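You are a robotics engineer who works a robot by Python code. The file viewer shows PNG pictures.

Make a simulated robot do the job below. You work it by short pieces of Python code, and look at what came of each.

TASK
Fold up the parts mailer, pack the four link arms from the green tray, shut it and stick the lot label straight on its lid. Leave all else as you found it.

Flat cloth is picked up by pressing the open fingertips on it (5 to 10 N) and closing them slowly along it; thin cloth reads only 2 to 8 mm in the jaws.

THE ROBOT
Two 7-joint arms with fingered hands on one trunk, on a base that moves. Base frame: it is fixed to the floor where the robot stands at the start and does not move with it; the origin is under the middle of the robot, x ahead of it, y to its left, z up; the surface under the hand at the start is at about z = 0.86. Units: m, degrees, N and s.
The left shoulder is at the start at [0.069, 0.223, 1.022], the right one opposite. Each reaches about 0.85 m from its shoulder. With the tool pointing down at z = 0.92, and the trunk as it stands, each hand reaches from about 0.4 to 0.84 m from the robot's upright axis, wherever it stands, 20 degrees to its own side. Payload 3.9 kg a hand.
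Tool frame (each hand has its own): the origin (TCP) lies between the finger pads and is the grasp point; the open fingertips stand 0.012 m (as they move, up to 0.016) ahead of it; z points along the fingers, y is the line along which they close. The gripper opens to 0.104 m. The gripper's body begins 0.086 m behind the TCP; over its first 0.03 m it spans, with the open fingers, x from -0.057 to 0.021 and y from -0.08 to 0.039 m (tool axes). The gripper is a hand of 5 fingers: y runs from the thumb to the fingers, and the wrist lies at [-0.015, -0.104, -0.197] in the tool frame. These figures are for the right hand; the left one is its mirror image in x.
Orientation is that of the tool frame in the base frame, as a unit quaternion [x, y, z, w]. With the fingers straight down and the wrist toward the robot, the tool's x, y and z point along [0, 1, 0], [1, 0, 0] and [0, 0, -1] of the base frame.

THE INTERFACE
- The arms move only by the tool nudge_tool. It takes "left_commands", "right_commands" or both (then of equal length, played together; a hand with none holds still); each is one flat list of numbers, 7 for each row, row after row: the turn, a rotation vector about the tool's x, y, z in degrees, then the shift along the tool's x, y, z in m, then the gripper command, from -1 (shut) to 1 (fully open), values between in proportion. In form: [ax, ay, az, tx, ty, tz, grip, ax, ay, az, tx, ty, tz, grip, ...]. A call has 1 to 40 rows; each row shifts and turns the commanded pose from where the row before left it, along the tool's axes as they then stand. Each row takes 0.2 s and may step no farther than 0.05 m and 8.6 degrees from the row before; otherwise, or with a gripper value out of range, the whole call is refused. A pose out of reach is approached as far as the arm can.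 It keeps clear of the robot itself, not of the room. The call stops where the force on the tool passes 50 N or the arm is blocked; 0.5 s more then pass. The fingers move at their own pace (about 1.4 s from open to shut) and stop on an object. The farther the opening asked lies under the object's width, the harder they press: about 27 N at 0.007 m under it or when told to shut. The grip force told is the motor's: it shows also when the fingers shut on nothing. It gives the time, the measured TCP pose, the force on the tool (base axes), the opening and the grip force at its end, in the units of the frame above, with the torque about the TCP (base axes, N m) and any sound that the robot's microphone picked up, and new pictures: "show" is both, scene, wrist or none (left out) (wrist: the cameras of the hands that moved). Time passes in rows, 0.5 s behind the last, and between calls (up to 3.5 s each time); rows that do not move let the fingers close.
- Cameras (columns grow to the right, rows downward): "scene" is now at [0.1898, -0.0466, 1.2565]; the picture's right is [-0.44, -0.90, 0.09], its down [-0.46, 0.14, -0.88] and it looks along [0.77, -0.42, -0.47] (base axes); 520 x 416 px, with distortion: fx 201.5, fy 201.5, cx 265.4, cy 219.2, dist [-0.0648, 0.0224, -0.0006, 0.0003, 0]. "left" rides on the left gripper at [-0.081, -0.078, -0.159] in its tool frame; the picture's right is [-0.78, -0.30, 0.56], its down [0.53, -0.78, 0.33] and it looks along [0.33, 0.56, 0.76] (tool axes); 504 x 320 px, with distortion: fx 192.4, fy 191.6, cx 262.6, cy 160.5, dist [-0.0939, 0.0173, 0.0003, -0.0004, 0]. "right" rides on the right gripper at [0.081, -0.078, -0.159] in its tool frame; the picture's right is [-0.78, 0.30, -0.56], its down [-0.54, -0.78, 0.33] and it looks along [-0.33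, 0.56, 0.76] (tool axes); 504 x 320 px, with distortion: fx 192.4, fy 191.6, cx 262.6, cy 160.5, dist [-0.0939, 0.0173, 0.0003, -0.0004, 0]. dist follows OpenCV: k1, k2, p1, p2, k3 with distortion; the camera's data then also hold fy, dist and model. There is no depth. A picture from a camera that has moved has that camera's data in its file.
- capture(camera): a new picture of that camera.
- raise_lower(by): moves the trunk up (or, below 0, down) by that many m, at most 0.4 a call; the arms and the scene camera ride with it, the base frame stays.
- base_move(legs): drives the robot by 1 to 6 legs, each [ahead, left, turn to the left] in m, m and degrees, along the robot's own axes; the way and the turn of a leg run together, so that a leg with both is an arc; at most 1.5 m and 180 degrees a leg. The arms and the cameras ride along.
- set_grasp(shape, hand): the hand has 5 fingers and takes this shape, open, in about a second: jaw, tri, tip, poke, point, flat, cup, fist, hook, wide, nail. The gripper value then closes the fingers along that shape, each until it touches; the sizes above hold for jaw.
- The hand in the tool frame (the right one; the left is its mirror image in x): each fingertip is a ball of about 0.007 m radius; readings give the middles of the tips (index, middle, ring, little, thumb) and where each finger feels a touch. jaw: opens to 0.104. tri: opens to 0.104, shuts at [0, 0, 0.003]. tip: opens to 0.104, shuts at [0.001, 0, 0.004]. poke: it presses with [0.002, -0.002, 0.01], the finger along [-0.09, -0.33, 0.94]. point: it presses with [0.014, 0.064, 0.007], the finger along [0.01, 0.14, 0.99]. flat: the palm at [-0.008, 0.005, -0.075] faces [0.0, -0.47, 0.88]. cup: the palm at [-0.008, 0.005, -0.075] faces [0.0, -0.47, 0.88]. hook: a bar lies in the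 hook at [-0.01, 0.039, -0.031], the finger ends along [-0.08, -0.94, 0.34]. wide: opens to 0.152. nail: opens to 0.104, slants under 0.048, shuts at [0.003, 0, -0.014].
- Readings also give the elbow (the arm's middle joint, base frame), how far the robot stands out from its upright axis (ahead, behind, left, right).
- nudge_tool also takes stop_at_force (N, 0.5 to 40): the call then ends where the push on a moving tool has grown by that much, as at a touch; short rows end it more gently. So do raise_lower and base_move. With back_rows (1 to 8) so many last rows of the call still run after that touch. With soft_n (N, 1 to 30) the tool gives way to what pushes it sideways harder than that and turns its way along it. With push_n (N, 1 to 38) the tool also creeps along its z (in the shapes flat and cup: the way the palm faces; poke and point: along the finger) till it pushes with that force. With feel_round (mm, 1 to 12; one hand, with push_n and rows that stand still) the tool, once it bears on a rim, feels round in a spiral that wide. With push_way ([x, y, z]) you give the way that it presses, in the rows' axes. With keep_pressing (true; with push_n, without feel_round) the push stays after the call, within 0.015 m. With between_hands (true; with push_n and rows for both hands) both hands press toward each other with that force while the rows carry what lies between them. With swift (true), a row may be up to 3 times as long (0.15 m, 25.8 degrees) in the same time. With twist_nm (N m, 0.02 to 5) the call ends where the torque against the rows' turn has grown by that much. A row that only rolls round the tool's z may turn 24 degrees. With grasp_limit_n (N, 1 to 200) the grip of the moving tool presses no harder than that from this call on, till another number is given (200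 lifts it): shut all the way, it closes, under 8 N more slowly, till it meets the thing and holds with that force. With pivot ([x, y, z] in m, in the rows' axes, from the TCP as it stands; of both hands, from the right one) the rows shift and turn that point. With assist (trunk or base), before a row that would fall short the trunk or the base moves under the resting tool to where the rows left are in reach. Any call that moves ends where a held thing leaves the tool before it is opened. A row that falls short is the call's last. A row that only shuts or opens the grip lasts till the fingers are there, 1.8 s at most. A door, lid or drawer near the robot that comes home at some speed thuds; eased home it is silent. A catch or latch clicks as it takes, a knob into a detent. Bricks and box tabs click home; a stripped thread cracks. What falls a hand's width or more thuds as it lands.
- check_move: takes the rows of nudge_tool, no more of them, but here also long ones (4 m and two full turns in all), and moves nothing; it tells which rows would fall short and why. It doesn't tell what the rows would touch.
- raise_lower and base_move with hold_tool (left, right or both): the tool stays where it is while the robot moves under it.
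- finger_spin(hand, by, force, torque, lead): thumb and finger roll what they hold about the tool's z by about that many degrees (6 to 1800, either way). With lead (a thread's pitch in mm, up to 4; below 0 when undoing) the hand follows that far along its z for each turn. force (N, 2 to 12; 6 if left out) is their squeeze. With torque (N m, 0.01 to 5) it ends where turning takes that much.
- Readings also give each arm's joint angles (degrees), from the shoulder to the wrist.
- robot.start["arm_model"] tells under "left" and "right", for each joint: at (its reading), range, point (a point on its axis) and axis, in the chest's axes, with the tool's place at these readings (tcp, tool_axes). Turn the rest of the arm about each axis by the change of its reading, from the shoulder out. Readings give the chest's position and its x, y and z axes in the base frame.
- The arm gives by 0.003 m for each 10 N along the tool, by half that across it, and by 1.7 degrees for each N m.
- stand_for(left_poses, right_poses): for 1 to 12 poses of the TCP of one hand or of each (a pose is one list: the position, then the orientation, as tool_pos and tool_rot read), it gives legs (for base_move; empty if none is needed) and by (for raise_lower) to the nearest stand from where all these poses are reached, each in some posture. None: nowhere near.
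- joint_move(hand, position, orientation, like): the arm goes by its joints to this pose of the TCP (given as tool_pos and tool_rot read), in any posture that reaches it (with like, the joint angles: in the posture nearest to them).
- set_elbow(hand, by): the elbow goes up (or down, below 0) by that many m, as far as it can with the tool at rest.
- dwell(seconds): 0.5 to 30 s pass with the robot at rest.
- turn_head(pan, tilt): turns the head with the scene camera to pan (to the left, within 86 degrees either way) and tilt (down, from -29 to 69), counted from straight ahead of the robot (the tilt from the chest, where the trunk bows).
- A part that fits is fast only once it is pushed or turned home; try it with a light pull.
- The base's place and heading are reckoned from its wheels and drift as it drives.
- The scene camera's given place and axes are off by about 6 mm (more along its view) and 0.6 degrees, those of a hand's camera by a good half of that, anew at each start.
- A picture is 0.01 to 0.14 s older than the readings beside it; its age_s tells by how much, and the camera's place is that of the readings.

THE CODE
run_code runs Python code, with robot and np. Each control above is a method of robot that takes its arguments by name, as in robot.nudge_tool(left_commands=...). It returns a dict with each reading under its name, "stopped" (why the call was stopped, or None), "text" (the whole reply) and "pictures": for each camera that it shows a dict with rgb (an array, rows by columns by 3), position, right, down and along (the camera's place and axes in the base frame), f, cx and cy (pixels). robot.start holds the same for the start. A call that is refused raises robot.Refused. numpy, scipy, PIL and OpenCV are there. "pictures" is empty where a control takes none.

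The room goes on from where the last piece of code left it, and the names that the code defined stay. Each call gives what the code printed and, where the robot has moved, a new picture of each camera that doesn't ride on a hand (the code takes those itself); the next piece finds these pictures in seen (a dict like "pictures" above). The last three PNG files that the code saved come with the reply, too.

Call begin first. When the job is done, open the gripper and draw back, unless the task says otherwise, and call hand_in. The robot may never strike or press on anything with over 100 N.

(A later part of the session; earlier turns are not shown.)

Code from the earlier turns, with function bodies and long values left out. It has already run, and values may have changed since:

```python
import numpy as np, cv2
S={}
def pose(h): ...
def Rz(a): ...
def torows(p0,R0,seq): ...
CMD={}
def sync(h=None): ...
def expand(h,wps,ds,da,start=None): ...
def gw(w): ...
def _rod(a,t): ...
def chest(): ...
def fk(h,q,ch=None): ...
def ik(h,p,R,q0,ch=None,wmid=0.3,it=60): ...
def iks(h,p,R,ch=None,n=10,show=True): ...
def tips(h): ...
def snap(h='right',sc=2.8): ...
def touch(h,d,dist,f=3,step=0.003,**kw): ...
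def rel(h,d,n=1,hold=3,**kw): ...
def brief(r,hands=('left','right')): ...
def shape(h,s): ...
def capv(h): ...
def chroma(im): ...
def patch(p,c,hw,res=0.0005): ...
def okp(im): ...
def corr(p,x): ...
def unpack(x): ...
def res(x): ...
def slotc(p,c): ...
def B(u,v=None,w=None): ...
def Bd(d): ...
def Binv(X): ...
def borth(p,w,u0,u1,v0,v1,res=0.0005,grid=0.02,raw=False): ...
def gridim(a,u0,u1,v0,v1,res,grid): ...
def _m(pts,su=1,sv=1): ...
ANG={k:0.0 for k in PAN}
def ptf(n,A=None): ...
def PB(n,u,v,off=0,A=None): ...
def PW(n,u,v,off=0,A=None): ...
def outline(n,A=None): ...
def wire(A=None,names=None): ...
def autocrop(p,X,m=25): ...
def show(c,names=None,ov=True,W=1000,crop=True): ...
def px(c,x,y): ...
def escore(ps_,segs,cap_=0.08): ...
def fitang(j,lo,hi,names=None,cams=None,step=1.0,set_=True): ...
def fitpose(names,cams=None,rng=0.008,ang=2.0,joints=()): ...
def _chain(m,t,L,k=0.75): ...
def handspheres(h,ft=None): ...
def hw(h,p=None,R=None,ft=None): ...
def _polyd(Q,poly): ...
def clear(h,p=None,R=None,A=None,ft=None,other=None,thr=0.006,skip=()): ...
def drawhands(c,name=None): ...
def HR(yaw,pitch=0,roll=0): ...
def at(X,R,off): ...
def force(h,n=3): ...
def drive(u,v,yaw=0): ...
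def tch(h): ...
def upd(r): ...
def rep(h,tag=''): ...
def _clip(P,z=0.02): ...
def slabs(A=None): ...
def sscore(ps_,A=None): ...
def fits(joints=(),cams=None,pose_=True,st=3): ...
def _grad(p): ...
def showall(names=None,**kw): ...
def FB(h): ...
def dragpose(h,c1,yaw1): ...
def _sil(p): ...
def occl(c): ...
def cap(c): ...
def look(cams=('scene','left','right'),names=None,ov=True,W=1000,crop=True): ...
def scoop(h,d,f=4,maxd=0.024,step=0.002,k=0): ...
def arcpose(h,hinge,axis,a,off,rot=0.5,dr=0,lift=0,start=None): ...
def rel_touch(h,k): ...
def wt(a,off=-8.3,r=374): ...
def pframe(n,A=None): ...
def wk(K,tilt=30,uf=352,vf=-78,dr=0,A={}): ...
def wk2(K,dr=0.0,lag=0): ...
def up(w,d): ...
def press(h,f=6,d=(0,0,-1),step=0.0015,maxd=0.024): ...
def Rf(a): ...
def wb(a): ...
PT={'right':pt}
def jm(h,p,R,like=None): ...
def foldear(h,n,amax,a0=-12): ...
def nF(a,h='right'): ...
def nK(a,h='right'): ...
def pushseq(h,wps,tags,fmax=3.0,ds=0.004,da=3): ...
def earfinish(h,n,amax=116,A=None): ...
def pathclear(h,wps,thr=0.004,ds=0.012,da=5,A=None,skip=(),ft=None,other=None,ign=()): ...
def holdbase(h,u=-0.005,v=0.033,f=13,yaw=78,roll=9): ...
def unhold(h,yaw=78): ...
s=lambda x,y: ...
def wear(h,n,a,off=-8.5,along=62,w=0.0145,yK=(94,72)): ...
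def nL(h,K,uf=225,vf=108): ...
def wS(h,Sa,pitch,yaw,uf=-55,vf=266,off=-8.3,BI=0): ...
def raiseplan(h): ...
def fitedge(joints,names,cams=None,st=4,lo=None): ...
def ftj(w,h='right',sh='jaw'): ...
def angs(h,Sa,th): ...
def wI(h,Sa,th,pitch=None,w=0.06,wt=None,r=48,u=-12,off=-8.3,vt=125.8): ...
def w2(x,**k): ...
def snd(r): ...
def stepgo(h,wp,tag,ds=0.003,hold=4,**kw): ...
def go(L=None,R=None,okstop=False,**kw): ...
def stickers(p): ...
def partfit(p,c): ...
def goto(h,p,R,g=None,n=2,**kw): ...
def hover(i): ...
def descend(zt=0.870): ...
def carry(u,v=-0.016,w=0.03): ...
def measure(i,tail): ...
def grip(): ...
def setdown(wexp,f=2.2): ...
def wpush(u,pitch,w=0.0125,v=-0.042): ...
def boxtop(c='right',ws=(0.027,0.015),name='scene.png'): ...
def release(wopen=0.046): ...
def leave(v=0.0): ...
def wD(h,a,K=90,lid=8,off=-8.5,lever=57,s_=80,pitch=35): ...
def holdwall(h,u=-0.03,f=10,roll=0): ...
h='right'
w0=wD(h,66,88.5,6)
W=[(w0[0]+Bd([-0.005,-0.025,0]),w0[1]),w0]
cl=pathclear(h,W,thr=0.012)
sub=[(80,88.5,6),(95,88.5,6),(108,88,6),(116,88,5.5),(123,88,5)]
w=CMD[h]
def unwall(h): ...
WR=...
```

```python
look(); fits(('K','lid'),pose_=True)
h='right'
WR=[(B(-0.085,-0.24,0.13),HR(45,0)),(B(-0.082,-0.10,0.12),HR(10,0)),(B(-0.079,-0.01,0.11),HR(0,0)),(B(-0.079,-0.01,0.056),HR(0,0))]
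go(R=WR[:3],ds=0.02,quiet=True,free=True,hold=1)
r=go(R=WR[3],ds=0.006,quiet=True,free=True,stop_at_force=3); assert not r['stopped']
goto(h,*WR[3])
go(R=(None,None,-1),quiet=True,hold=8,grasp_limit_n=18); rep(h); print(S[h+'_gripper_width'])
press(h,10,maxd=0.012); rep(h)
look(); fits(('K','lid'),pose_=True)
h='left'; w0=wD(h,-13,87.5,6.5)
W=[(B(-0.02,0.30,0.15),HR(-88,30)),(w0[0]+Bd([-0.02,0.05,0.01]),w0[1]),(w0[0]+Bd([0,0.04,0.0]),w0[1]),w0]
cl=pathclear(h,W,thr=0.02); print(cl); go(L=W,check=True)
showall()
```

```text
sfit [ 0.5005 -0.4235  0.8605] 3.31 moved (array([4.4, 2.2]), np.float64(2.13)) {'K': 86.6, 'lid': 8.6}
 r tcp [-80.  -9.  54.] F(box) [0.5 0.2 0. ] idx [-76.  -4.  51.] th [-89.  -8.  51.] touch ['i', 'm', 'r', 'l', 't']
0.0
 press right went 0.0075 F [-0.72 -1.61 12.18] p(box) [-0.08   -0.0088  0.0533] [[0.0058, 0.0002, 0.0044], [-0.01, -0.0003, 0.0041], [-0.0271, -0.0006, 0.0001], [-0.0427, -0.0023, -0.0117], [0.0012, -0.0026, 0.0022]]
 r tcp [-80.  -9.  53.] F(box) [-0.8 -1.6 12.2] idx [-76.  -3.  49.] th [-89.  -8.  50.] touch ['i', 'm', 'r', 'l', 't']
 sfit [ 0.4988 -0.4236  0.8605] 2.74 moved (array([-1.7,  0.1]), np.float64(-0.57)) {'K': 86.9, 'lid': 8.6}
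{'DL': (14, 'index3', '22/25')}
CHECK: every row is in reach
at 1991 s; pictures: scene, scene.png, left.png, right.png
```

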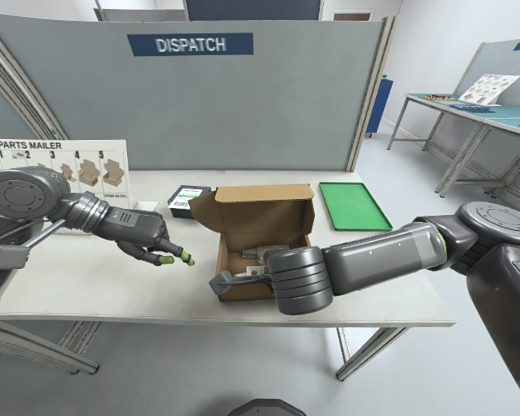

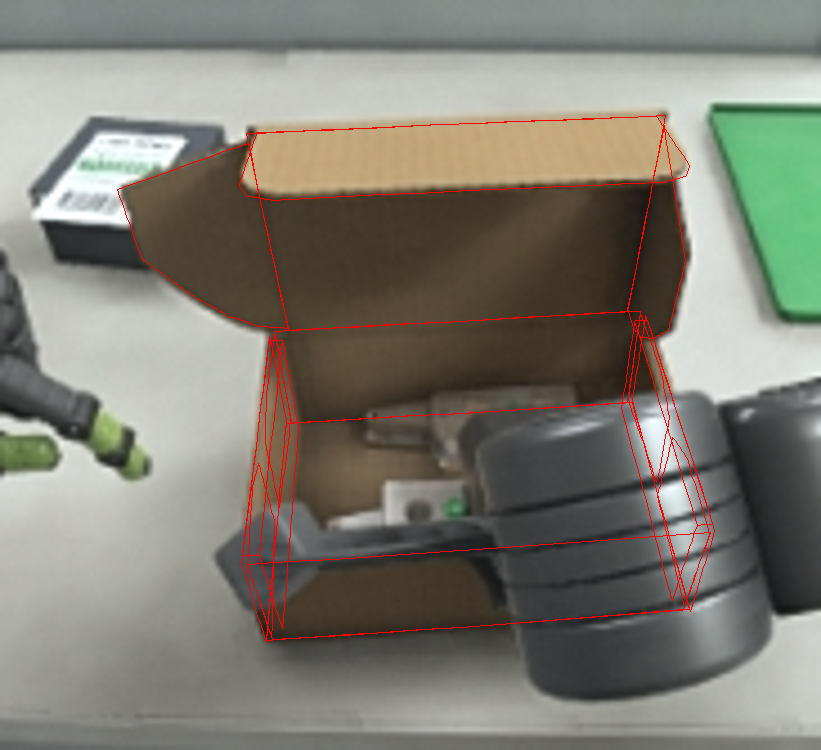

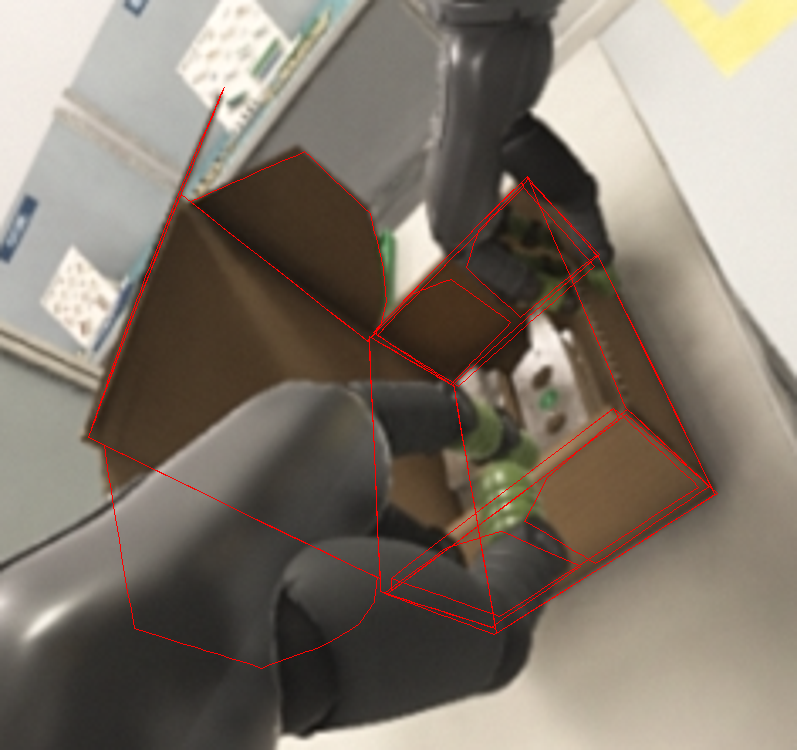

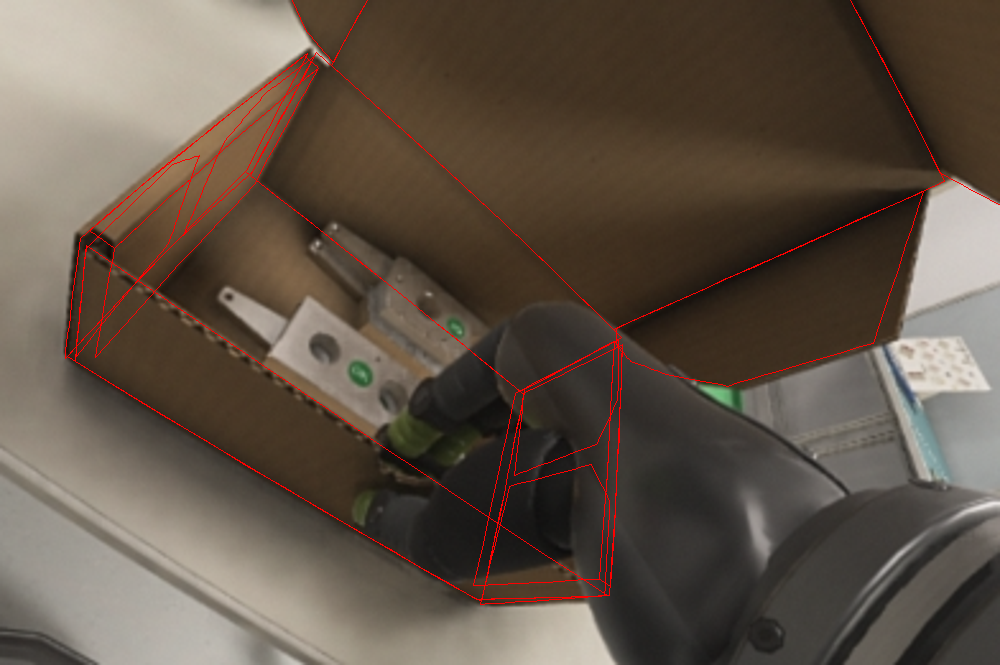

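```python
assert all(c[0]>2 for c in cl.values())
go(L=W[:3],ds=0.02,quiet=True,free=True); go(L=W[3],ds=0.01,quiet=True,free=True,hold=2); rep(h)
sub=[(0,87.5,7),(4,88,10),(10,88,13),(19,88,16),(31,88,17.5),(44,88,17.5),(56,88,16.5),(68,88,15.5),(80,88,14),(91,88,13)]
ok=pushseq(h,[wD(h,*x) for x in sub],sub,fmax=4.5,ds=0.004)
rep('right')
ANG.update(DL=90,K=88,lid=13)
look(); fits(('K','lid','DL'),pose_=True); showall()
```

```text
l tcp [111. 210. 128.] F(box) [ 0.2 -0.   0.2] idx [ 96. 159. 164.] th [ 94. 200. 168.] touch []
(0, 87.5, 7) l tcp [ 98. 213. 127.] F(box) [-0.6  0.2 -0.2] idx [ 84. 162. 163.] th [ 82. 203. 167.] touch []
(4, 88, 10) l tcp [ 86. 214. 127.] F(box) [ 0.1 -0.2  0.2] idx [ 74. 162. 162.] th [ 70. 203. 167.] touch []
(10, 88, 13) l tcp [ 76. 213. 126.] F(box) [ 0.7 -0.2 -0.3] idx [ 65. 161. 162.] th [ 60. 202. 166.] touch ['i']
(19, 88, 16) l tcp [ 62. 213. 123.] F(box) [1.4 0.1 0.6] idx [ 52. 162. 158.] th [ 46. 201. 163.] touch ['i']
(31, 88, 17.5) l tcp [ 47. 210. 118.] F(box) [2.  1.7 0.4] idx [ 39. 158. 154.] th [ 32. 197. 159.] touch ['i']
(44, 88, 17.5) l tcp [ 32. 204. 114.] F(box) [ 2.4  1.1 -0.2] idx [ 26. 150. 151.] th [ 18. 191. 155.] touch ['i']
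(56, 88, 16.5) l tcp [ 23. 194. 114.] F(box) [1.8 1.9 0.8] idx [ 20. 142. 150.] th [  9. 180. 154.] touch ['i']
(68, 88, 15.5) l tcp [ 14. 188. 113.] F(box) [1.3 1.8 0.4] idx [ 13. 134. 149.] th [  0. 173. 154.] touch ['i']
(80, 88, 14) l tcp [ 10. 176. 114.] F(box) [1.6 2.  0.2] idx [ 11. 122. 150.] th [ -3. 161. 154.] touch ['i']
(91, 88, 13) l tcp [  6. 164. 115.] F(box) [0.5 1.2 0.5] idx [  9. 110. 151.] th [ -6. 149. 155.] touch ['i']
 r tcp [-78.  -9.  53.] F(box) [ 0.3  0.1 10.7] idx [-74.  -5.  50.] th [-86. -10.  50.] touch ['i', 'm', 'r', 'l', 't']
 sfit [ 0.4984 -0.4256  0.8605] 2.44 moved (array([-0.5, -2. ]), np.float64(-0.29)) {'K': 87.1, 'lid': 15.1, 'DL': 94.7}
at 2014 s; pictures: scene, scene.png, left.png, right.png
```

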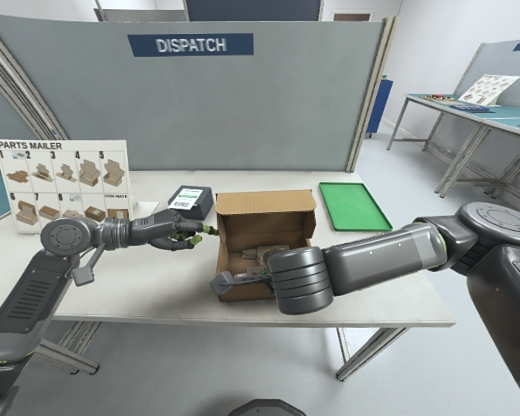

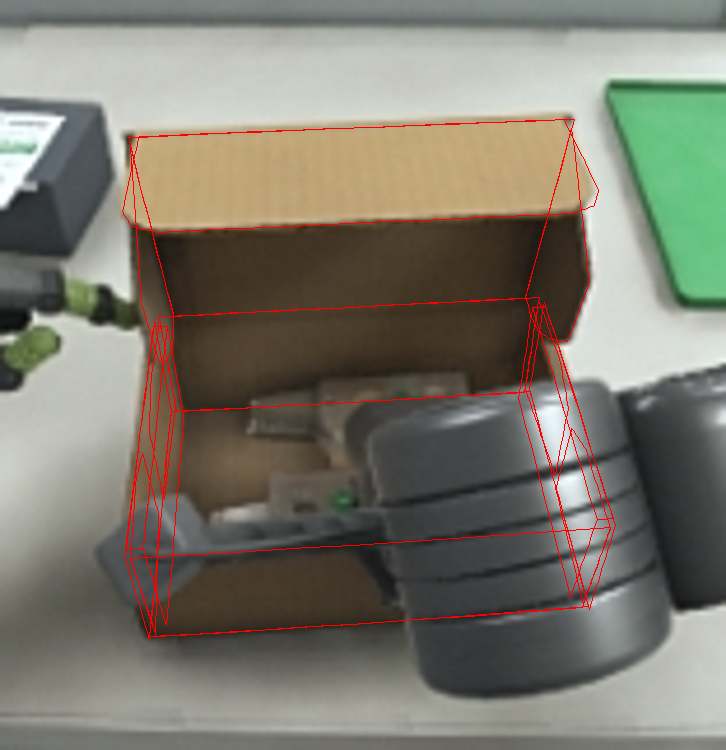

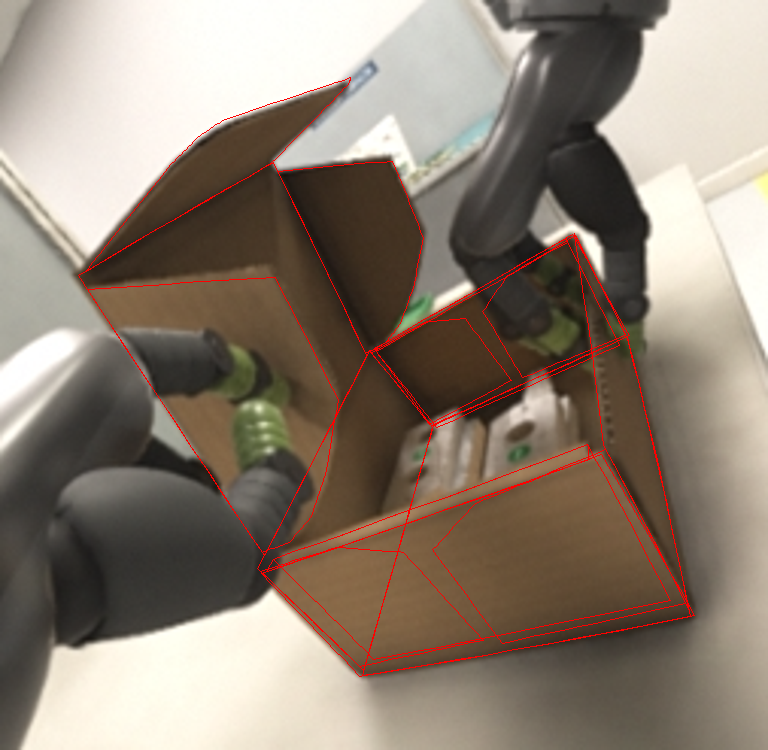

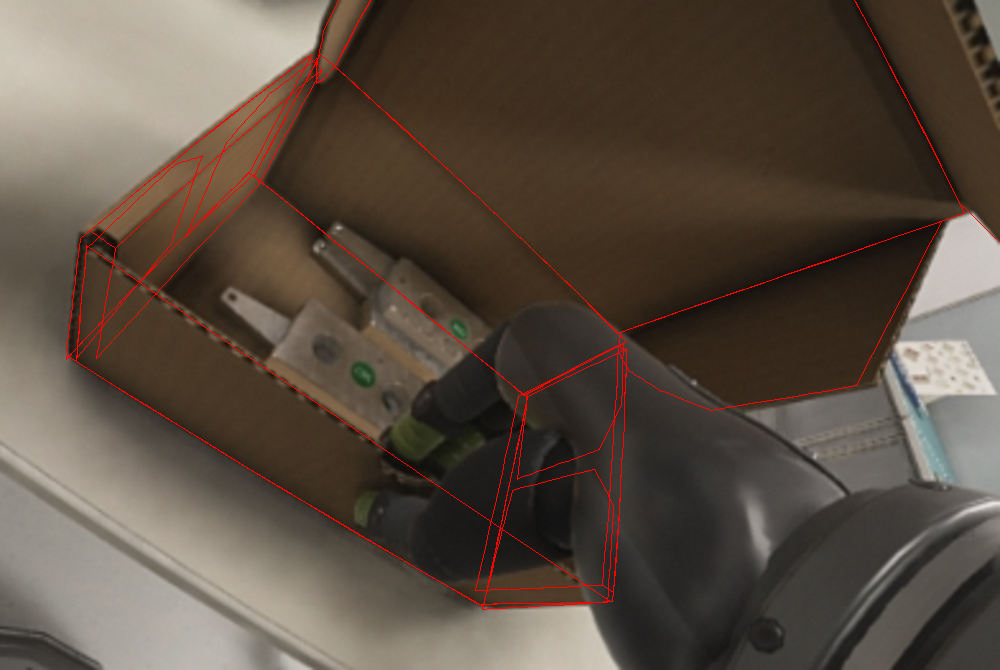

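```python
sub=[(101,87.5,12.5),(110,87.5,11),(118.5,87.5,9.5)]
ok=pushseq(h,[wD(h,*x) for x in sub],sub,fmax=4.5,ds=0.004)
ANG.update(DL=120,K=87.5,lid=9)
look(); fits(('K','lid','DL'),pose_=False); fitang('DL',105,135,step=0.5)
go(L=[wD(h,*x) for x in [(108,87.5,9),(96,87.5,9),(84,87.5,9),(72,87.5,9)]],ds=0.005,da=4,quiet=True,hold=2)
w=CMD[h]; go(L=[(w[0]+Bd([-0.005,0.03,0]),w[1]),(B(-0.05,0.26,0.15),HR(-78,12))],ds=0.015,quiet=True,free=True)
ANG.update(DL=88)
look(); fits(('K','lid','DL','T'),pose_=True); fitang('DL',70,100,step=0.5); fitang('DR',70,100,step=0.5); showall()
```

```text
(101, 87.5, 12.5) l tcp [  6. 154. 115.] F(box) [-0.   1.3  0.3] idx [ 11. 102. 150.] th [ -5. 138. 155.] touch ['i']
(110, 87.5, 11) l tcp [  7. 145. 117.] F(box) [-0.1  1.7 -0.1] idx [ 13.  93. 153.] th [ -4. 129. 157.] touch ['i']
(118.5, 87.5, 9.5) l tcp [ 10. 136. 119.] F(box) [-0.6  1.6  0.3] idx [ 18.  83. 156.] th [ -0. 120. 159.] touch ['i']
 sfit [ 0.4984 -0.4256  0.8605] 2.44 moved  {'K': 86.1, 'lid': 9.1, 'DL': 122.9}
 fit DL [(123.5, 0.67), (105.0, 0.47), (135.0, 0.4)]
 sfit [ 0.4989 -0.4256  0.8605] 2.22 moved (array([ 0.5, -0.1]), np.float64(-0.22)) {'K': 86.6, 'lid': 8.6, 'DL': 85.8, 'T': 75.7}
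 fit DL [(86.5, 1.22), (84.0, 1.22), (99.5, 1.04)]
 fit DR [(90.0, 1.67)]
at 2024 s; pictures: scene, scene.png, left.png, right.png
```

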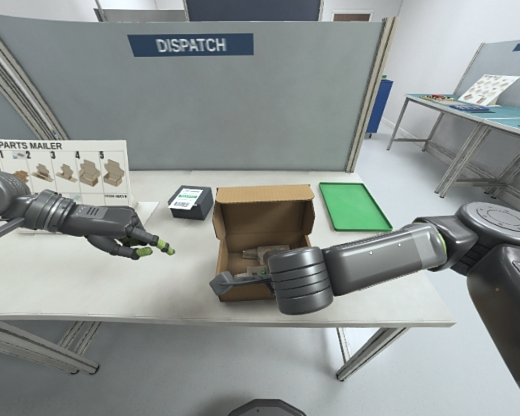

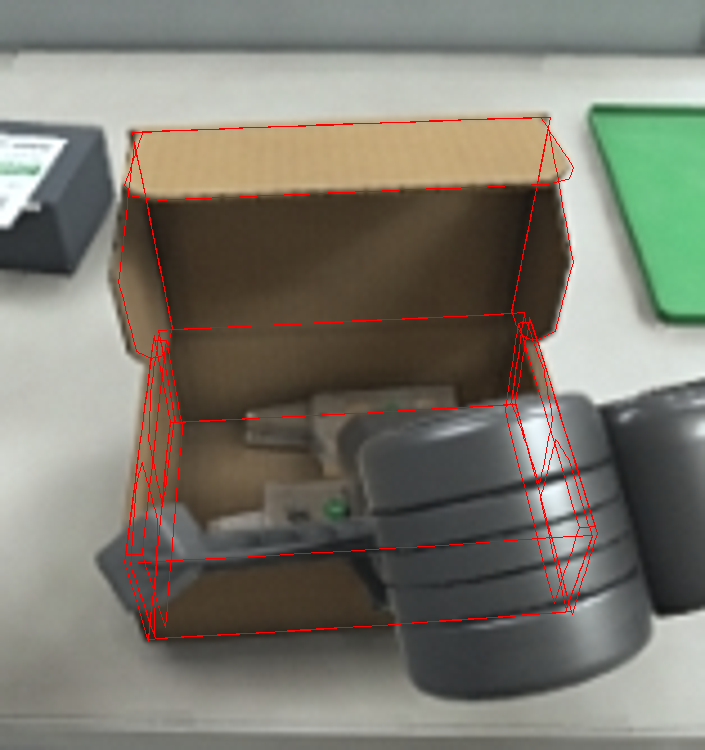

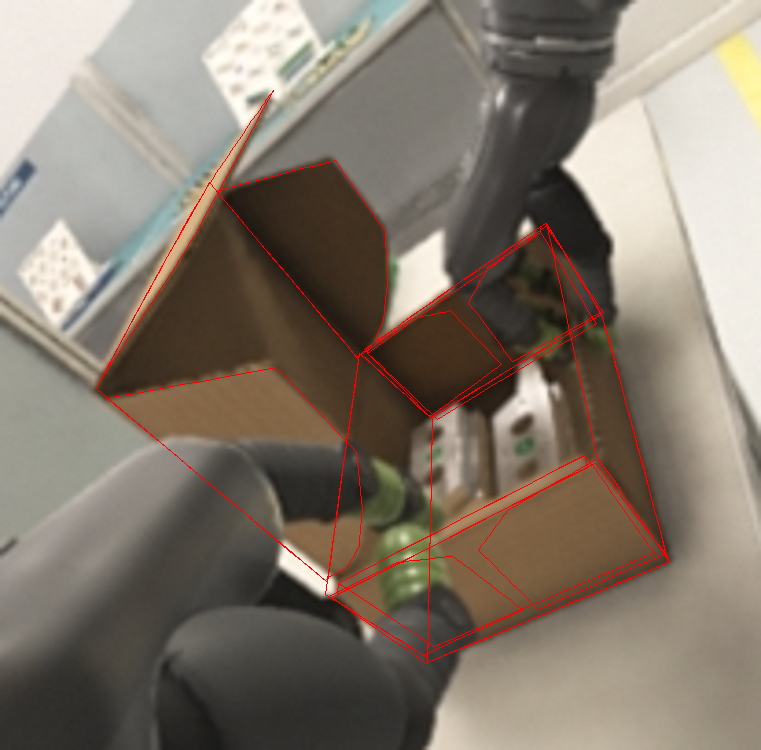

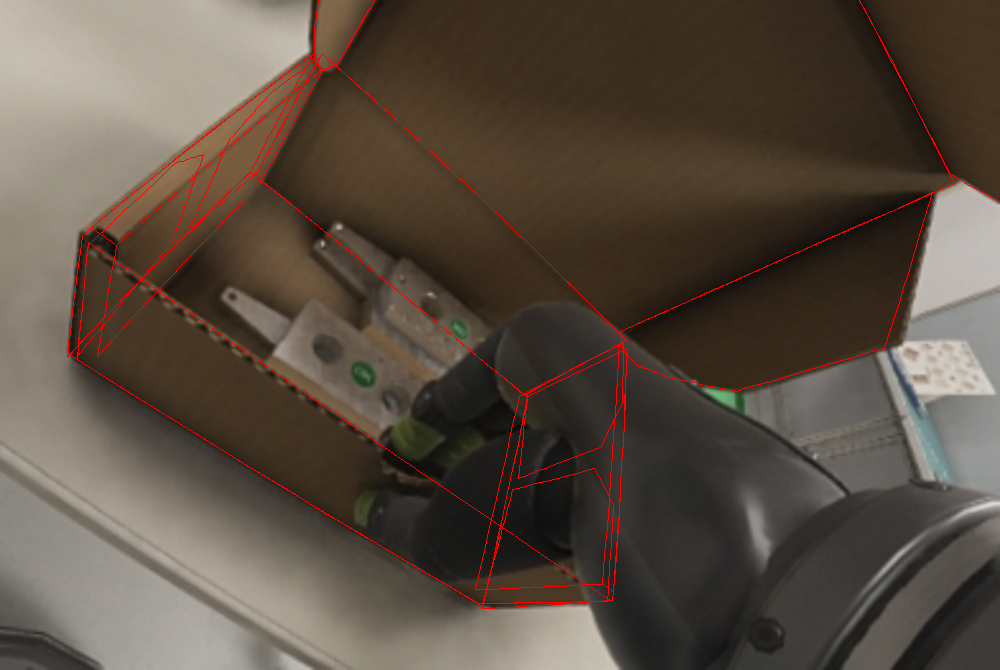

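```python
w0=wD(h,70,87,8.5)
W=[(w0[0]+Bd([-0.005,0.025,0]),w0[1]),w0]
cl=pathclear(h,W,thr=0.012); print(cl); assert all(c[0]>2 for c in cl.values())
go(L=W,ds=0.012,quiet=True,free=True,hold=2)
sub=[(84,87,8.5),(98,87,8.5),(110,87,8.5),(118,87,8.5),(123.5,87,8)]
ok=pushseq(h,[wD(h,*x) for x in sub],sub,fmax=4.5,ds=0.004)
go(L=[wD(h,*x) for x in [(112,87,8),(100,87,8),(88,87,8),(76,87,8)]],ds=0.005,da=4,quiet=True,hold=2)
w=CMD[h]; go(L=[(w[0]+Bd([-0.005,0.03,0]),w[1]),(B(-0.05,0.26,0.15),HR(-78,12))],ds=0.015,quiet=True,free=True)
# let go of the front wall
h='right'; p,R=CMD[h]; dz=pose(h)[0][2]-p[2]
go(R=(p+[0,0,dz+0.001],R),ds=0.003,quiet=True,hold=2,okstop=True); rep(h)
go(R=(None,None,gw(0.04)),quiet=True,hold=6,okstop=True); sync(h); rep(h)
p,R=CMD[h]
W=[(p+[0,0,0.055],R),(B(-0.09,-0.10,0.12),HR(10,0)),(B(-0.085,-0.25,0.14),HR(50,5)),(B(-0.05,-0.28,0.15),HR(75,12))]
cl=pathclear(h,W,thr=0.012); print(cl); assert all(c[0]>2 for c in cl.values())
go(R=W,ds=0.015,quiet=True,free=True)
ANG.update(DL=89)
look(); fits(('K','lid','DL','DR','T'),pose_=True); fitang('DL',70,100,step=0.5,set_=False); fitang('DR',70,100,step=0.5,set_=False); fitang('F',80,95,step=0.5,set_=False); showall()
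```

```text
{}
(84, 87, 8.5) l tcp [ 17. 172. 122.] F(box) [-0.2  0.1  0. ] idx [ 18. 120. 158.] th [  4. 158. 162.] touch []
(98, 87, 8.5) l tcp [ 12. 159. 120.] F(box) [ 0.1  1.2 -0. ] idx [ 18. 106. 155.] th [  1. 143. 161.] touch ['i']
(110, 87, 8.5) l tcp [ 11. 146. 122.] F(box) [ 0.1  1.1 -0.2] idx [ 19.  93. 159.] th [  0. 130. 163.] touch ['i']
(118, 87, 8.5) l tcp [ 12. 139. 122.] F(box) [-0.3  1.8  0.1] idx [ 20.  86. 159.] th [  1. 122. 162.] touch ['i']
(123.5, 87, 8) l tcp [ 13. 133. 124.] F(box) [-0.6  1.9  0.3] idx [ 21.  82. 159.] th [  3. 117. 164.] touch ['i']
 r tcp [-78.  -8.  53.] F(box) [0.4 2.1 0.4] idx [-74.  -3.  50.] th [-86.  -9.  50.] touch ['i', 'm', 'r', 'l', 't']
 r tcp [-78. -10.  52.] F(box) [0.1 0.5 0.1] idx [-52.  -3.  49.] th [-107.  -10.   50.] touch []
{}
 sfit [ 0.4991 -0.425   0.8605] 2.22 moved (array([0.2, 0.6]), np.float64(0.0)) {'K': 86.7, 'lid': 8.4, 'DL': 95.6, 'DR': 92.1, 'T': 75.6}
 fit DL [(95.0, 1.71), (100.0, 1.61), (80.0, 1.05)]
 fit DR [(90.0, 1.72)]
 fit F [(89.0, 2.37)]
at 2049 s; pictures: scene, scene.png, left.png, right.png
```

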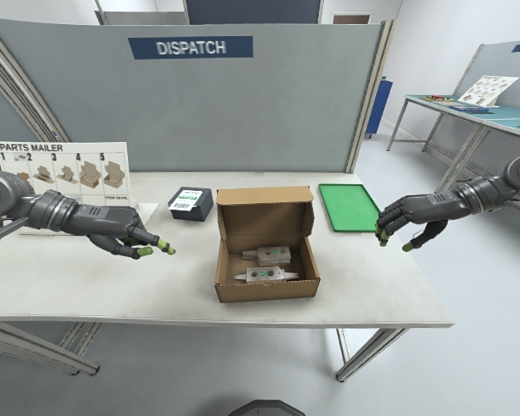

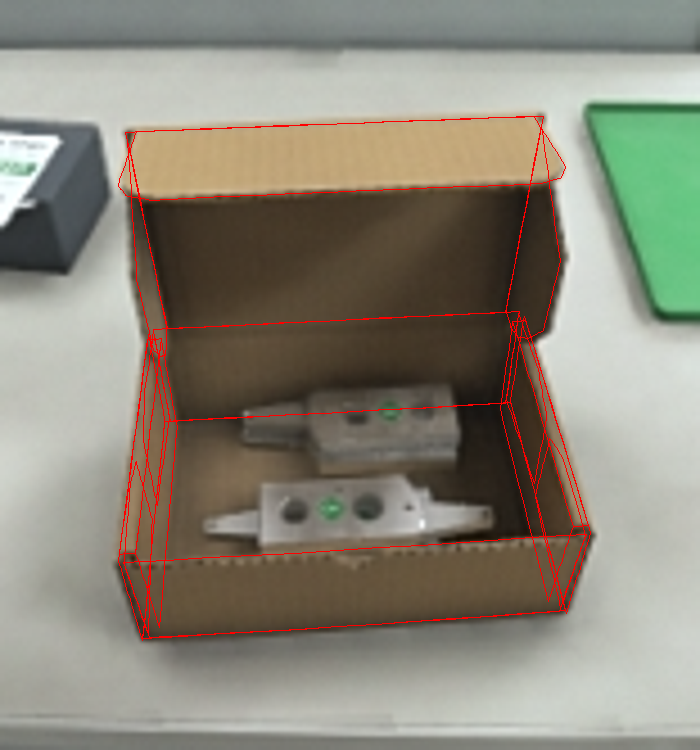

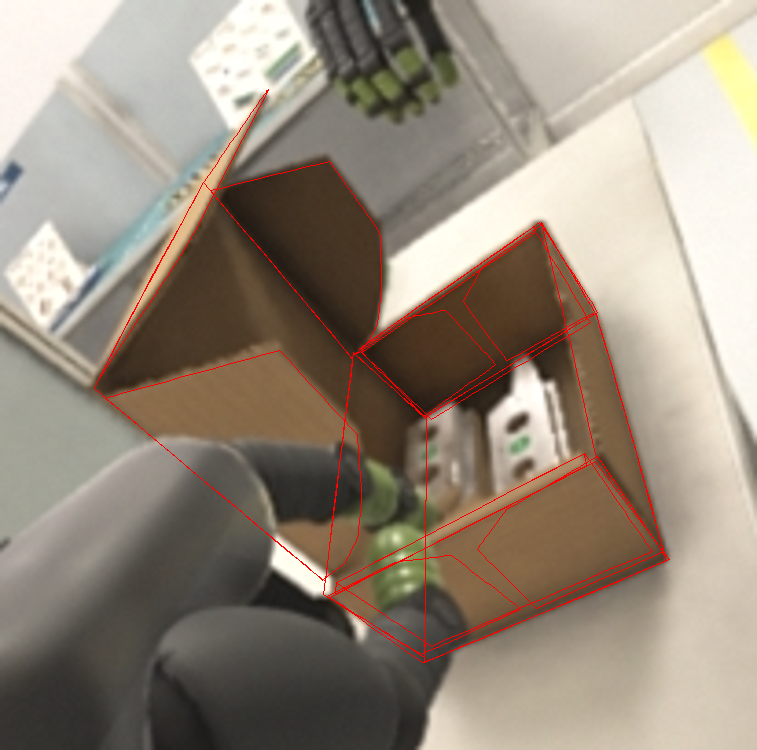

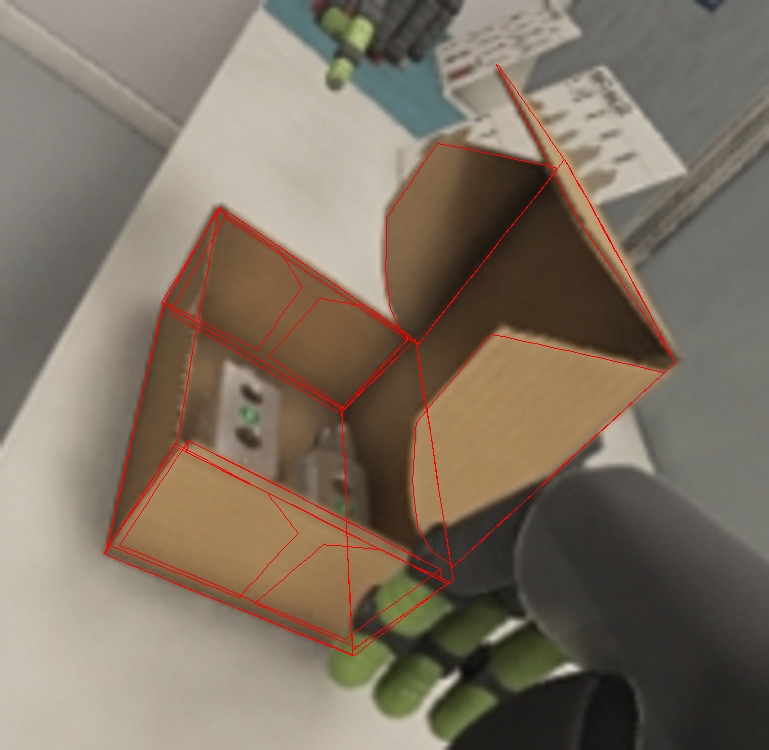

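```python
ANG.update(DL=95,DR=91,F=88,K=87)
shape('left','poke'); shape('right','tip'); go(L=(None,None),R=(None,None,gw(0.06)),quiet=True,hold=5)
PKL=np.array(S['left_fingertips'][0]); print(PKL,np.array(S['right_fingertips'])[[0,4]])
def AL(phi,K=88,T=None):
    A={'K':K,'lid':180-phi-K}
    if T is not None: A['T']=T
    return A
def wL(phi,s_=134,v=35,off=-8.3,K=88,yaw=-80,pitch=20):
    R=HR(yaw,pitch); return (at(PW('lid',158+s_,v,off,AL(phi,K)),R,PKL),R)
def wT(phi,tau,l=54,v=-15,off=-8.3,yaw=90,roll=-42):
    R=HR(yaw,0,roll); return (at(PW('T',308+l,v,off,AL(phi,88,tau)),R,[0,0,0.0035]),R)
q=S['left_joint angles']
for phi in (92,85,75,60,45,34,26,12,0):
    w=wL(phi); q,e,mg,pts=ik('left',*w,q); print(phi,clear('left',*w,A=AL(min(phi,85),88,76 if phi>30 else 95),thr=0.02),np.round(q),round(mg),round(e,4))
q=S['right_joint angles']
for phi,tau in ((34,66),(34,77),(34,95),(34,110),(27,109)):
    w=wT(phi,tau); q,e,mg,pts=ik('right',*w,q); print(phi,tau,np.round(Binv(w[0])*1000),clear('right',*w,A=AL(phi,88,max(tau,77)),thr=0.03,other=wL(phi)),np.round(q),round(mg),round(e,4),'tip',np.round(PB('T',384,0,0,AL(phi,88,tau))*1000))
```

```text
[-0.0024 -0.0008  0.0038] [[-0.0004  0.0368  0.0042]
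 [-0.0002 -0.0382  0.0036]]
92 {'lid': '9 thumb2', 'T': '9 thumb2'} [ 82.  30. -47.  82.  99. -73. -28.] 42 0.0
85 {'lid': '-8 thumb2', 'T': '-7 thumb2'} [ 82.  32. -48.  87. 100. -72. -25.] 43 0.0
75 {'lid': '-5 thumb2', 'T': '-5 thumb2'} [ 81.  34. -49.  93. 100. -70. -21.] 45 0.0
60 {'lid': '-1 thumb2', 'T': '-1 thumb2'} [ 79.  38. -49. 102.  99. -68. -16.] 42 0.0
45 {'lid': '0 index3', 'T': '3 thumb2'} [ 76.  41. -50. 110.  97. -65. -13.] 34 0.0
34 {'lid': '0 index3', 'T': '6 thumb2'} [ 73.  43. -50. 115.  95. -62. -11.] 29 0.0
26 {'lid': '0 index3', 'T': '8 thumb2'} [ 71.  44. -51. 117.  93. -60. -10.] 27 0.0
12 {'lid': '0 index3', 'T': '10 index3'} [ 66.  46. -52. 121.  90. -57. -10.] 23 0.0
0 {'F': '18 index3', 'lid': '0 index3', 'T': '10 index3'} [ 62.  47. -53. 122.  87. -55. -12.] 22 0.0
34 66 [-98. -15. 148.] {'T': '9 index3'} [ 93.  42. -76. 143.  57. -65.  -0.] 1 0.0 tip [-109.    0.  126.]
34 77 [-93. -15. 138.] {'T': '-1 index3'} [ 90.  42. -75. 143.  55. -65.  -2.] 1 0.0 tip [-101.    0.  115.]
34 95 [-81. -15. 126.] {'T': '-1 index3', 'hand': '29 little1/index2'} [ 86.  42. -75. 141.  53. -64.  -5.] 3 0.0 tip [-82.   0. 100.]
34 110 [-68. -15. 119.] {'F': '28 index3', 'lid': '21 ring1', 'T': '-1 index3', 'hand': '18 little1/index2'} [ 83.  41. -74. 139.  52. -63.  -8.] 5 0.0 tip [-63.   0.  93.]
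27 109 [-72. -15. 101.] {'F': '11 thumb3', 'lid': '15 ring1', 'T': '-1 index3', 'hand': '14 little1/index2'} [ 79.  41. -74. 139.  48. -63.  -8.] 5 0.0 tip [-65.   0.  76.]
at 2054 s; pictures: scene
```

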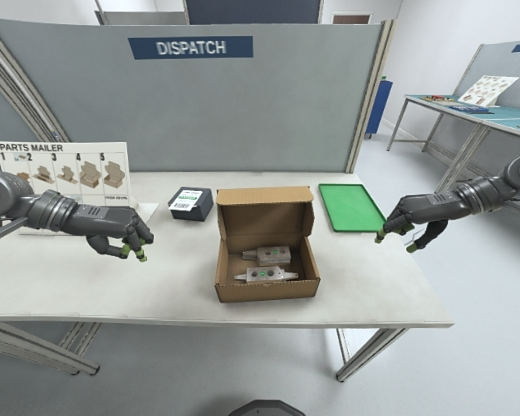

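```python
r=upd(robot.base_move(legs=[[-0.06,0.0,0]])); sync(); print(r['stopped'],S['robot x, y, heading'])
look(); fits(('K','lid'),pose_=True)
def wL(phi,s_=136,v=35,off=-8.3,K=88,yaw=-80):
    R=HR(yaw,np.interp(phi,[45,85],[10,0])); return (at(PW('lid',158+s_,v,off,AL(phi,K)),R,PKL),R)
h='left'; w0=wL(91)
W=[(B(-0.02,0.22,0.27),HR(-80,5)),(w0[0]+Bd([0,0.12,0.055]),w0[1]),(w0[0]+[0,0,0.05],w0[1]),w0]
cl=pathclear(h,W,thr=0.02); print(cl); assert all(c[0]>4 for c in cl.values())
go(L=W+[wL(x) for x in (80,60,45,34,20,0)],check=True)
go(L=W[:3],ds=0.02,quiet=True,free=True,hold=1)
r=go(L=W[3],ds=0.006,quiet=True,free=True,stop_at_force=2.5); assert not r['stopped']; rep(h)
A=[84,78,72,66,60,55]
ok=pushseq(h,[wL(x) for x in A],A,fmax=3.5,ds=0.004)
ANG.update(AL(55))
look(); fits(('K','lid','T'),pose_=True); showall()
```

```text
None [-0.015, -0.4106, -2.3]
 sfit [ 0.5008 -0.4249  0.8605] 2.22 moved (array([1.7, 0.1]), np.float64(-0.0)) {'K': 86.5, 'lid': 9.0}
{'lid': (8, 'thumb2', '40/41'), 'T': (8, 'thumb2', '40/41')}
CHECK: every row is in reach
 l tcp [ 92.  36. 224.] F(box) [0.3 0.5 0.5] idx [ 89.  36. 220.] th [ 86.  37. 264.] touch []
84 l tcp [ 76.  34. 223.] F(box) [-0.3 -0.   0.2] idx [ 73.  35. 219.] th [ 70.  36. 264.] touch []
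78 l tcp [ 60.  35. 223.] F(box) [ 0.2  0.6 -0.2] idx [ 59.  34. 220.] th [ 54.  38. 264.] touch []
72 l tcp [ 47.  33. 219.] F(box) [ 0.9 -0.1  0.6] idx [ 44.  33. 216.] th [ 40.  37. 260.] touch ['i']
66 l tcp [ 33.  35. 215.] F(box) [ 1.5 -0.3  0.1] idx [ 31.  35. 212.] th [ 26.  40. 256.] touch ['i']
60 l tcp [ 19.  35. 210.] F(box) [1.5 0.4 0.7] idx [ 18.  33. 207.] th [ 12.  41. 250.] touch ['i']
55 l tcp [ 12.  34. 203.] F(box) [1.2 0.1 1.1] idx [ 10.  34. 200.] th [  4.  41. 243.] touch ['i']
 sfit [ 0.4977 -0.4237  0.8605] 2.23 moved (array([-3.1,  1.3]), np.float64(0.01)) {'K': 89.8, 'lid': 31.5, 'T': 79.6}
at 2074 s; pictures: scene, scene.png, left.png, right.png
```

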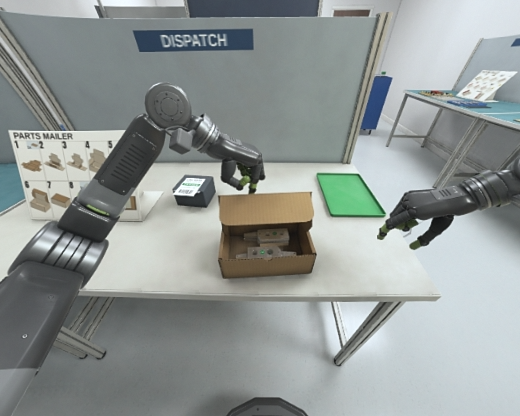

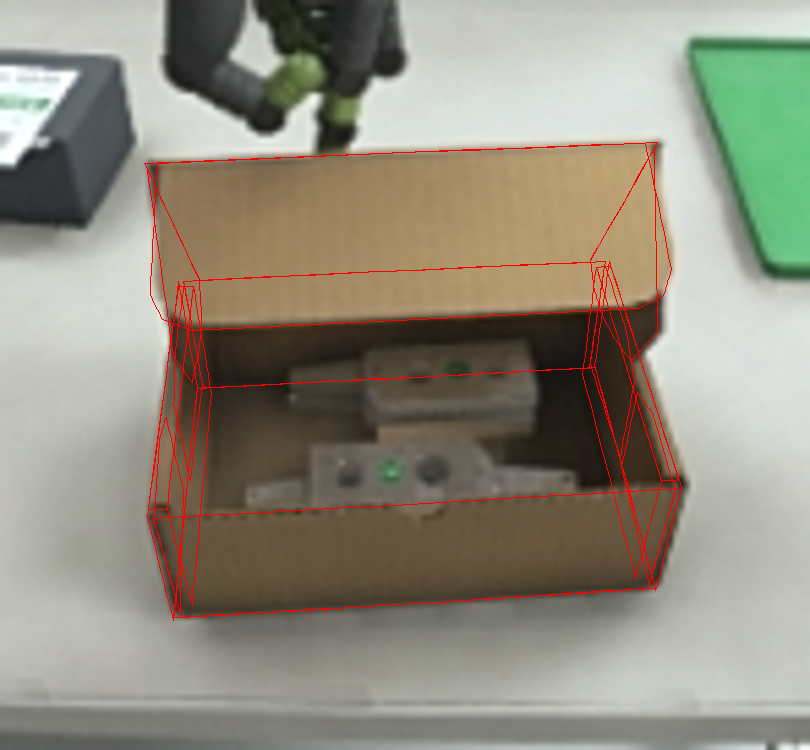

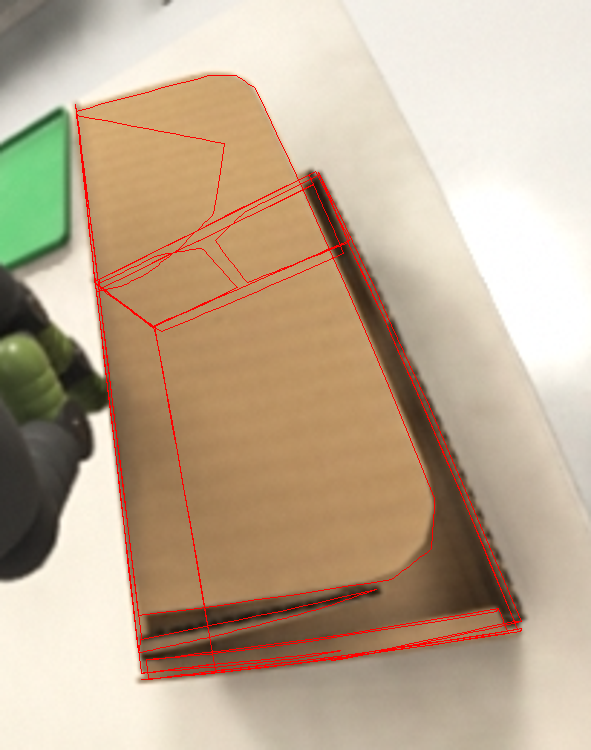

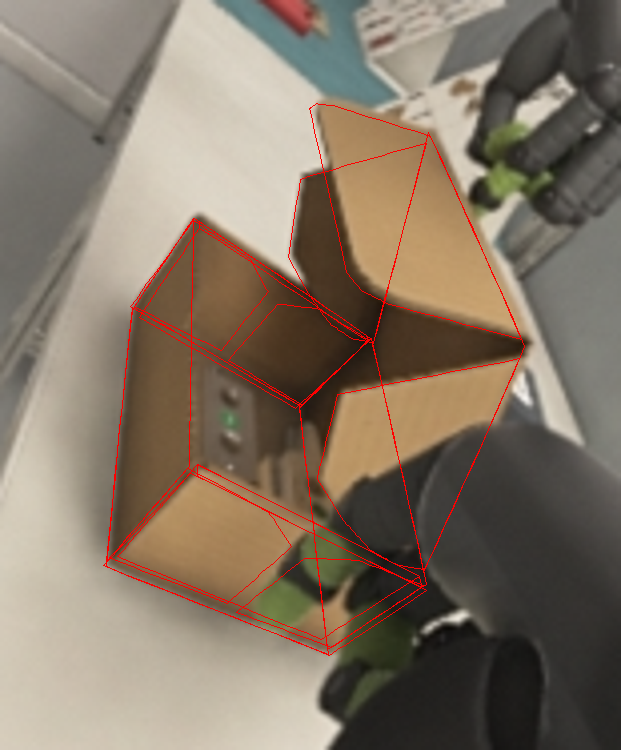

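```python
A=[52,46,40,35,32.5]
ok=pushseq(h,[wL(x,K=89.5,s_=134) for x in A],A,fmax=4,ds=0.004)
ANG.update(AL(34,89.5,77))
look(); fits(('K','lid','T'),pose_=True); showall(); print('phi',180-ANG['K']-ANG['lid'],'tip',PB('T',384,0,0))
```

```text
52 l tcp [  3.  35. 197.] F(box) [1.1 0.4 1. ] idx [  2.  30. 194.] th [ -4.  43. 238.] touch ['i']
46 l tcp [ -7.  33. 189.] F(box) [ 1.1 -0.7  1.1] idx [ -9.  32. 185.] th [-14.  42. 229.] touch ['i']
40 l tcp [-16.  35. 181.] F(box) [ 1.3 -0.5  1.5] idx [-19.  40. 180.] th [-24.  44. 220.] touch ['i']
35 l tcp [-24.  35. 171.] F(box) [1.1 0.  0.6] idx [-29.  41. 170.] th [-32.  43. 211.] touch ['i']
32.5 l tcp [-29.  35. 167.] F(box) [ 0.4 -0.6  1.4] idx [-34.  41. 167.] th [-37.  44. 207.] touch ['i']
 sfit [ 0.4997 -0.4243  0.8605] 2.48 moved (array([ 2. , -0.7]), np.float64(0.25)) {'K': 91.0, 'lid': 55.5, 'T': 77.9}
phi 33.52101491309065 tip [-0.1042  0.      0.1124]
at 2082 s; pictures: scene, scene.png, left.png, right.png
```

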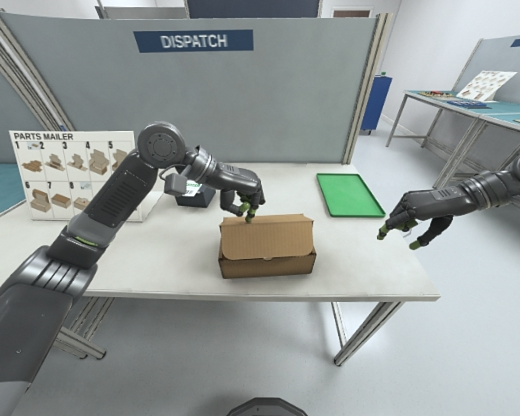

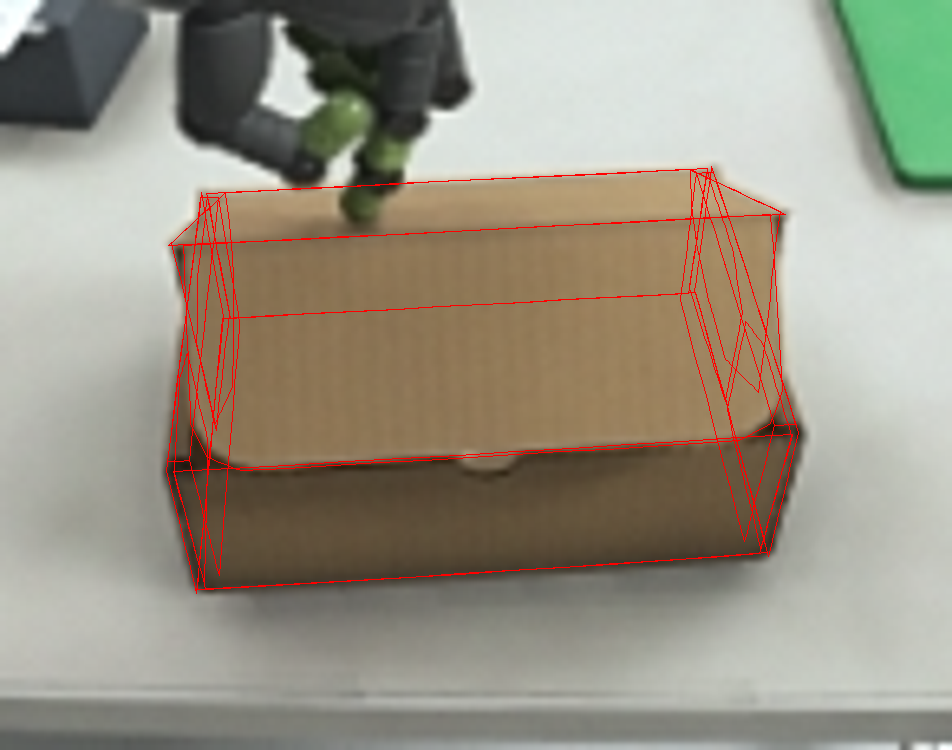

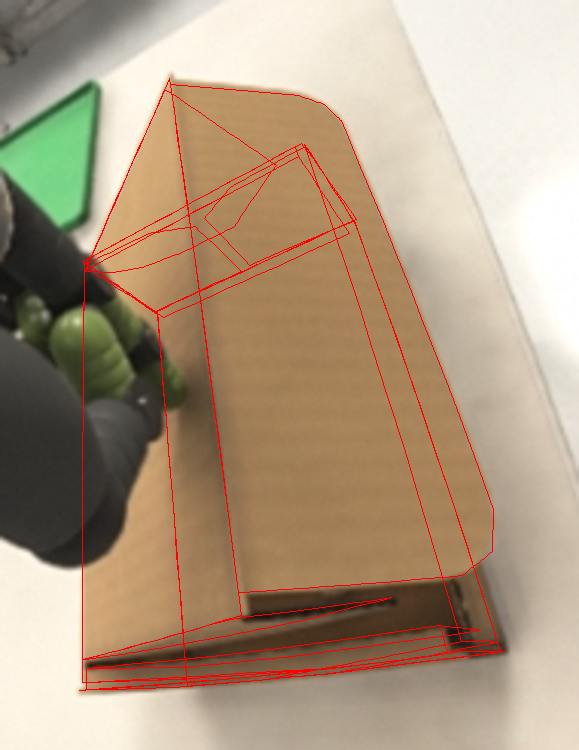

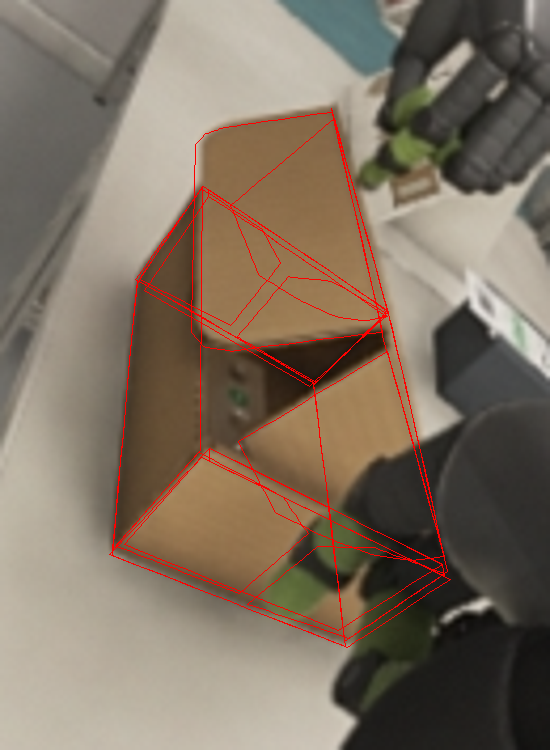

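```python
ANG.update(K=89.5,lid=56.5,T=77)
def wT(phi,tau,l=54,v=-18,off=-8.3,yaw=90,roll=-42):
    R=HR(yaw,0,roll); return (at(PW('T',308+l,v,off,AL(phi,89.5,tau)),R,[0,0,0.0035]),R)
h='right'; w0=wT(34,64)
W=[(B(-0.11,-0.22,0.16),HR(85,5,-25)),(w0[0]+Bd([-0.025,-0.08,0.015]),w0[1]),(w0[0]+Bd([-0.015,0,0.01]),w0[1]),w0]
cl=pathclear(h,W,thr=0.02); print(cl); assert all(c[0]>4 for c in cl.values())
go(R=W+[wT(34,x) for x in (77,95,110)]+[wT(27,109)],check=True)
go(R=W,ds=0.015,quiet=True,free=True,hold=2); rep(h)
A=[76,85,94,102,109]
ok=pushseq(h,[wT(34,x) for x in A],A,fmax=5,ds=0.003)
rep('left'); ANG.update(T=107)
look(); fits(('K','lid','T'),pose_=True); showall(); print('phi',180-ANG['K']-ANG['lid'],'tip',PB('T',384,0,0))
```

```text
{'T': (11, 'index3', '25/26')}
CHECK: every row is in reach
 r tcp [-103.  -20.  149.] F(box) [-0.1 -0.1 -0.2] idx [-100.   17.  146.] th [-100.  -58.  146.] touch []
76 r tcp [-94. -19. 139.] F(box) [-0.3 -0.1 -0.2] idx [-91.  18. 136.] th [-92. -57. 137.] touch []
85 r tcp [-90. -19. 133.] F(box) [-0.8  0.1  0.8] idx [-87.  18. 130.] th [-88. -56. 130.] touch ['t']
94 r tcp [-84. -19. 126.] F(box) [-1.4 -0.2  1.4] idx [-81.  18. 123.] th [-83. -58. 125.] touch ['t']
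102 r tcp [-77. -19. 124.] F(box) [-1.7 -0.7  0.6] idx [-75.  15. 120.] th [-75. -58. 122.] touch ['i']
109 r tcp [-73. -18. 120.] F(box) [-2.1  0.6  1.1] idx [-70.  20. 118.] th [-71. -56. 118.] touch ['i', 't']
 l tcp [-30.  36. 165.] F(box) [ 0.5 -0.2  0.1] idx [-32.  34. 161.] th [-38.  45. 205.] touch ['i']
 sfit [ 0.5021 -0.4243  0.8605] 3.02 moved (array([ 2.4, -0.1]), np.float64(0.54)) {'K': 91.2, 'lid': 55.7, 'T': 109.5}
phi 33.13277762732104 tip [-0.0687  0.      0.0909]
at 2095 s; pictures: scene, scene.png, left.png, right.png
```

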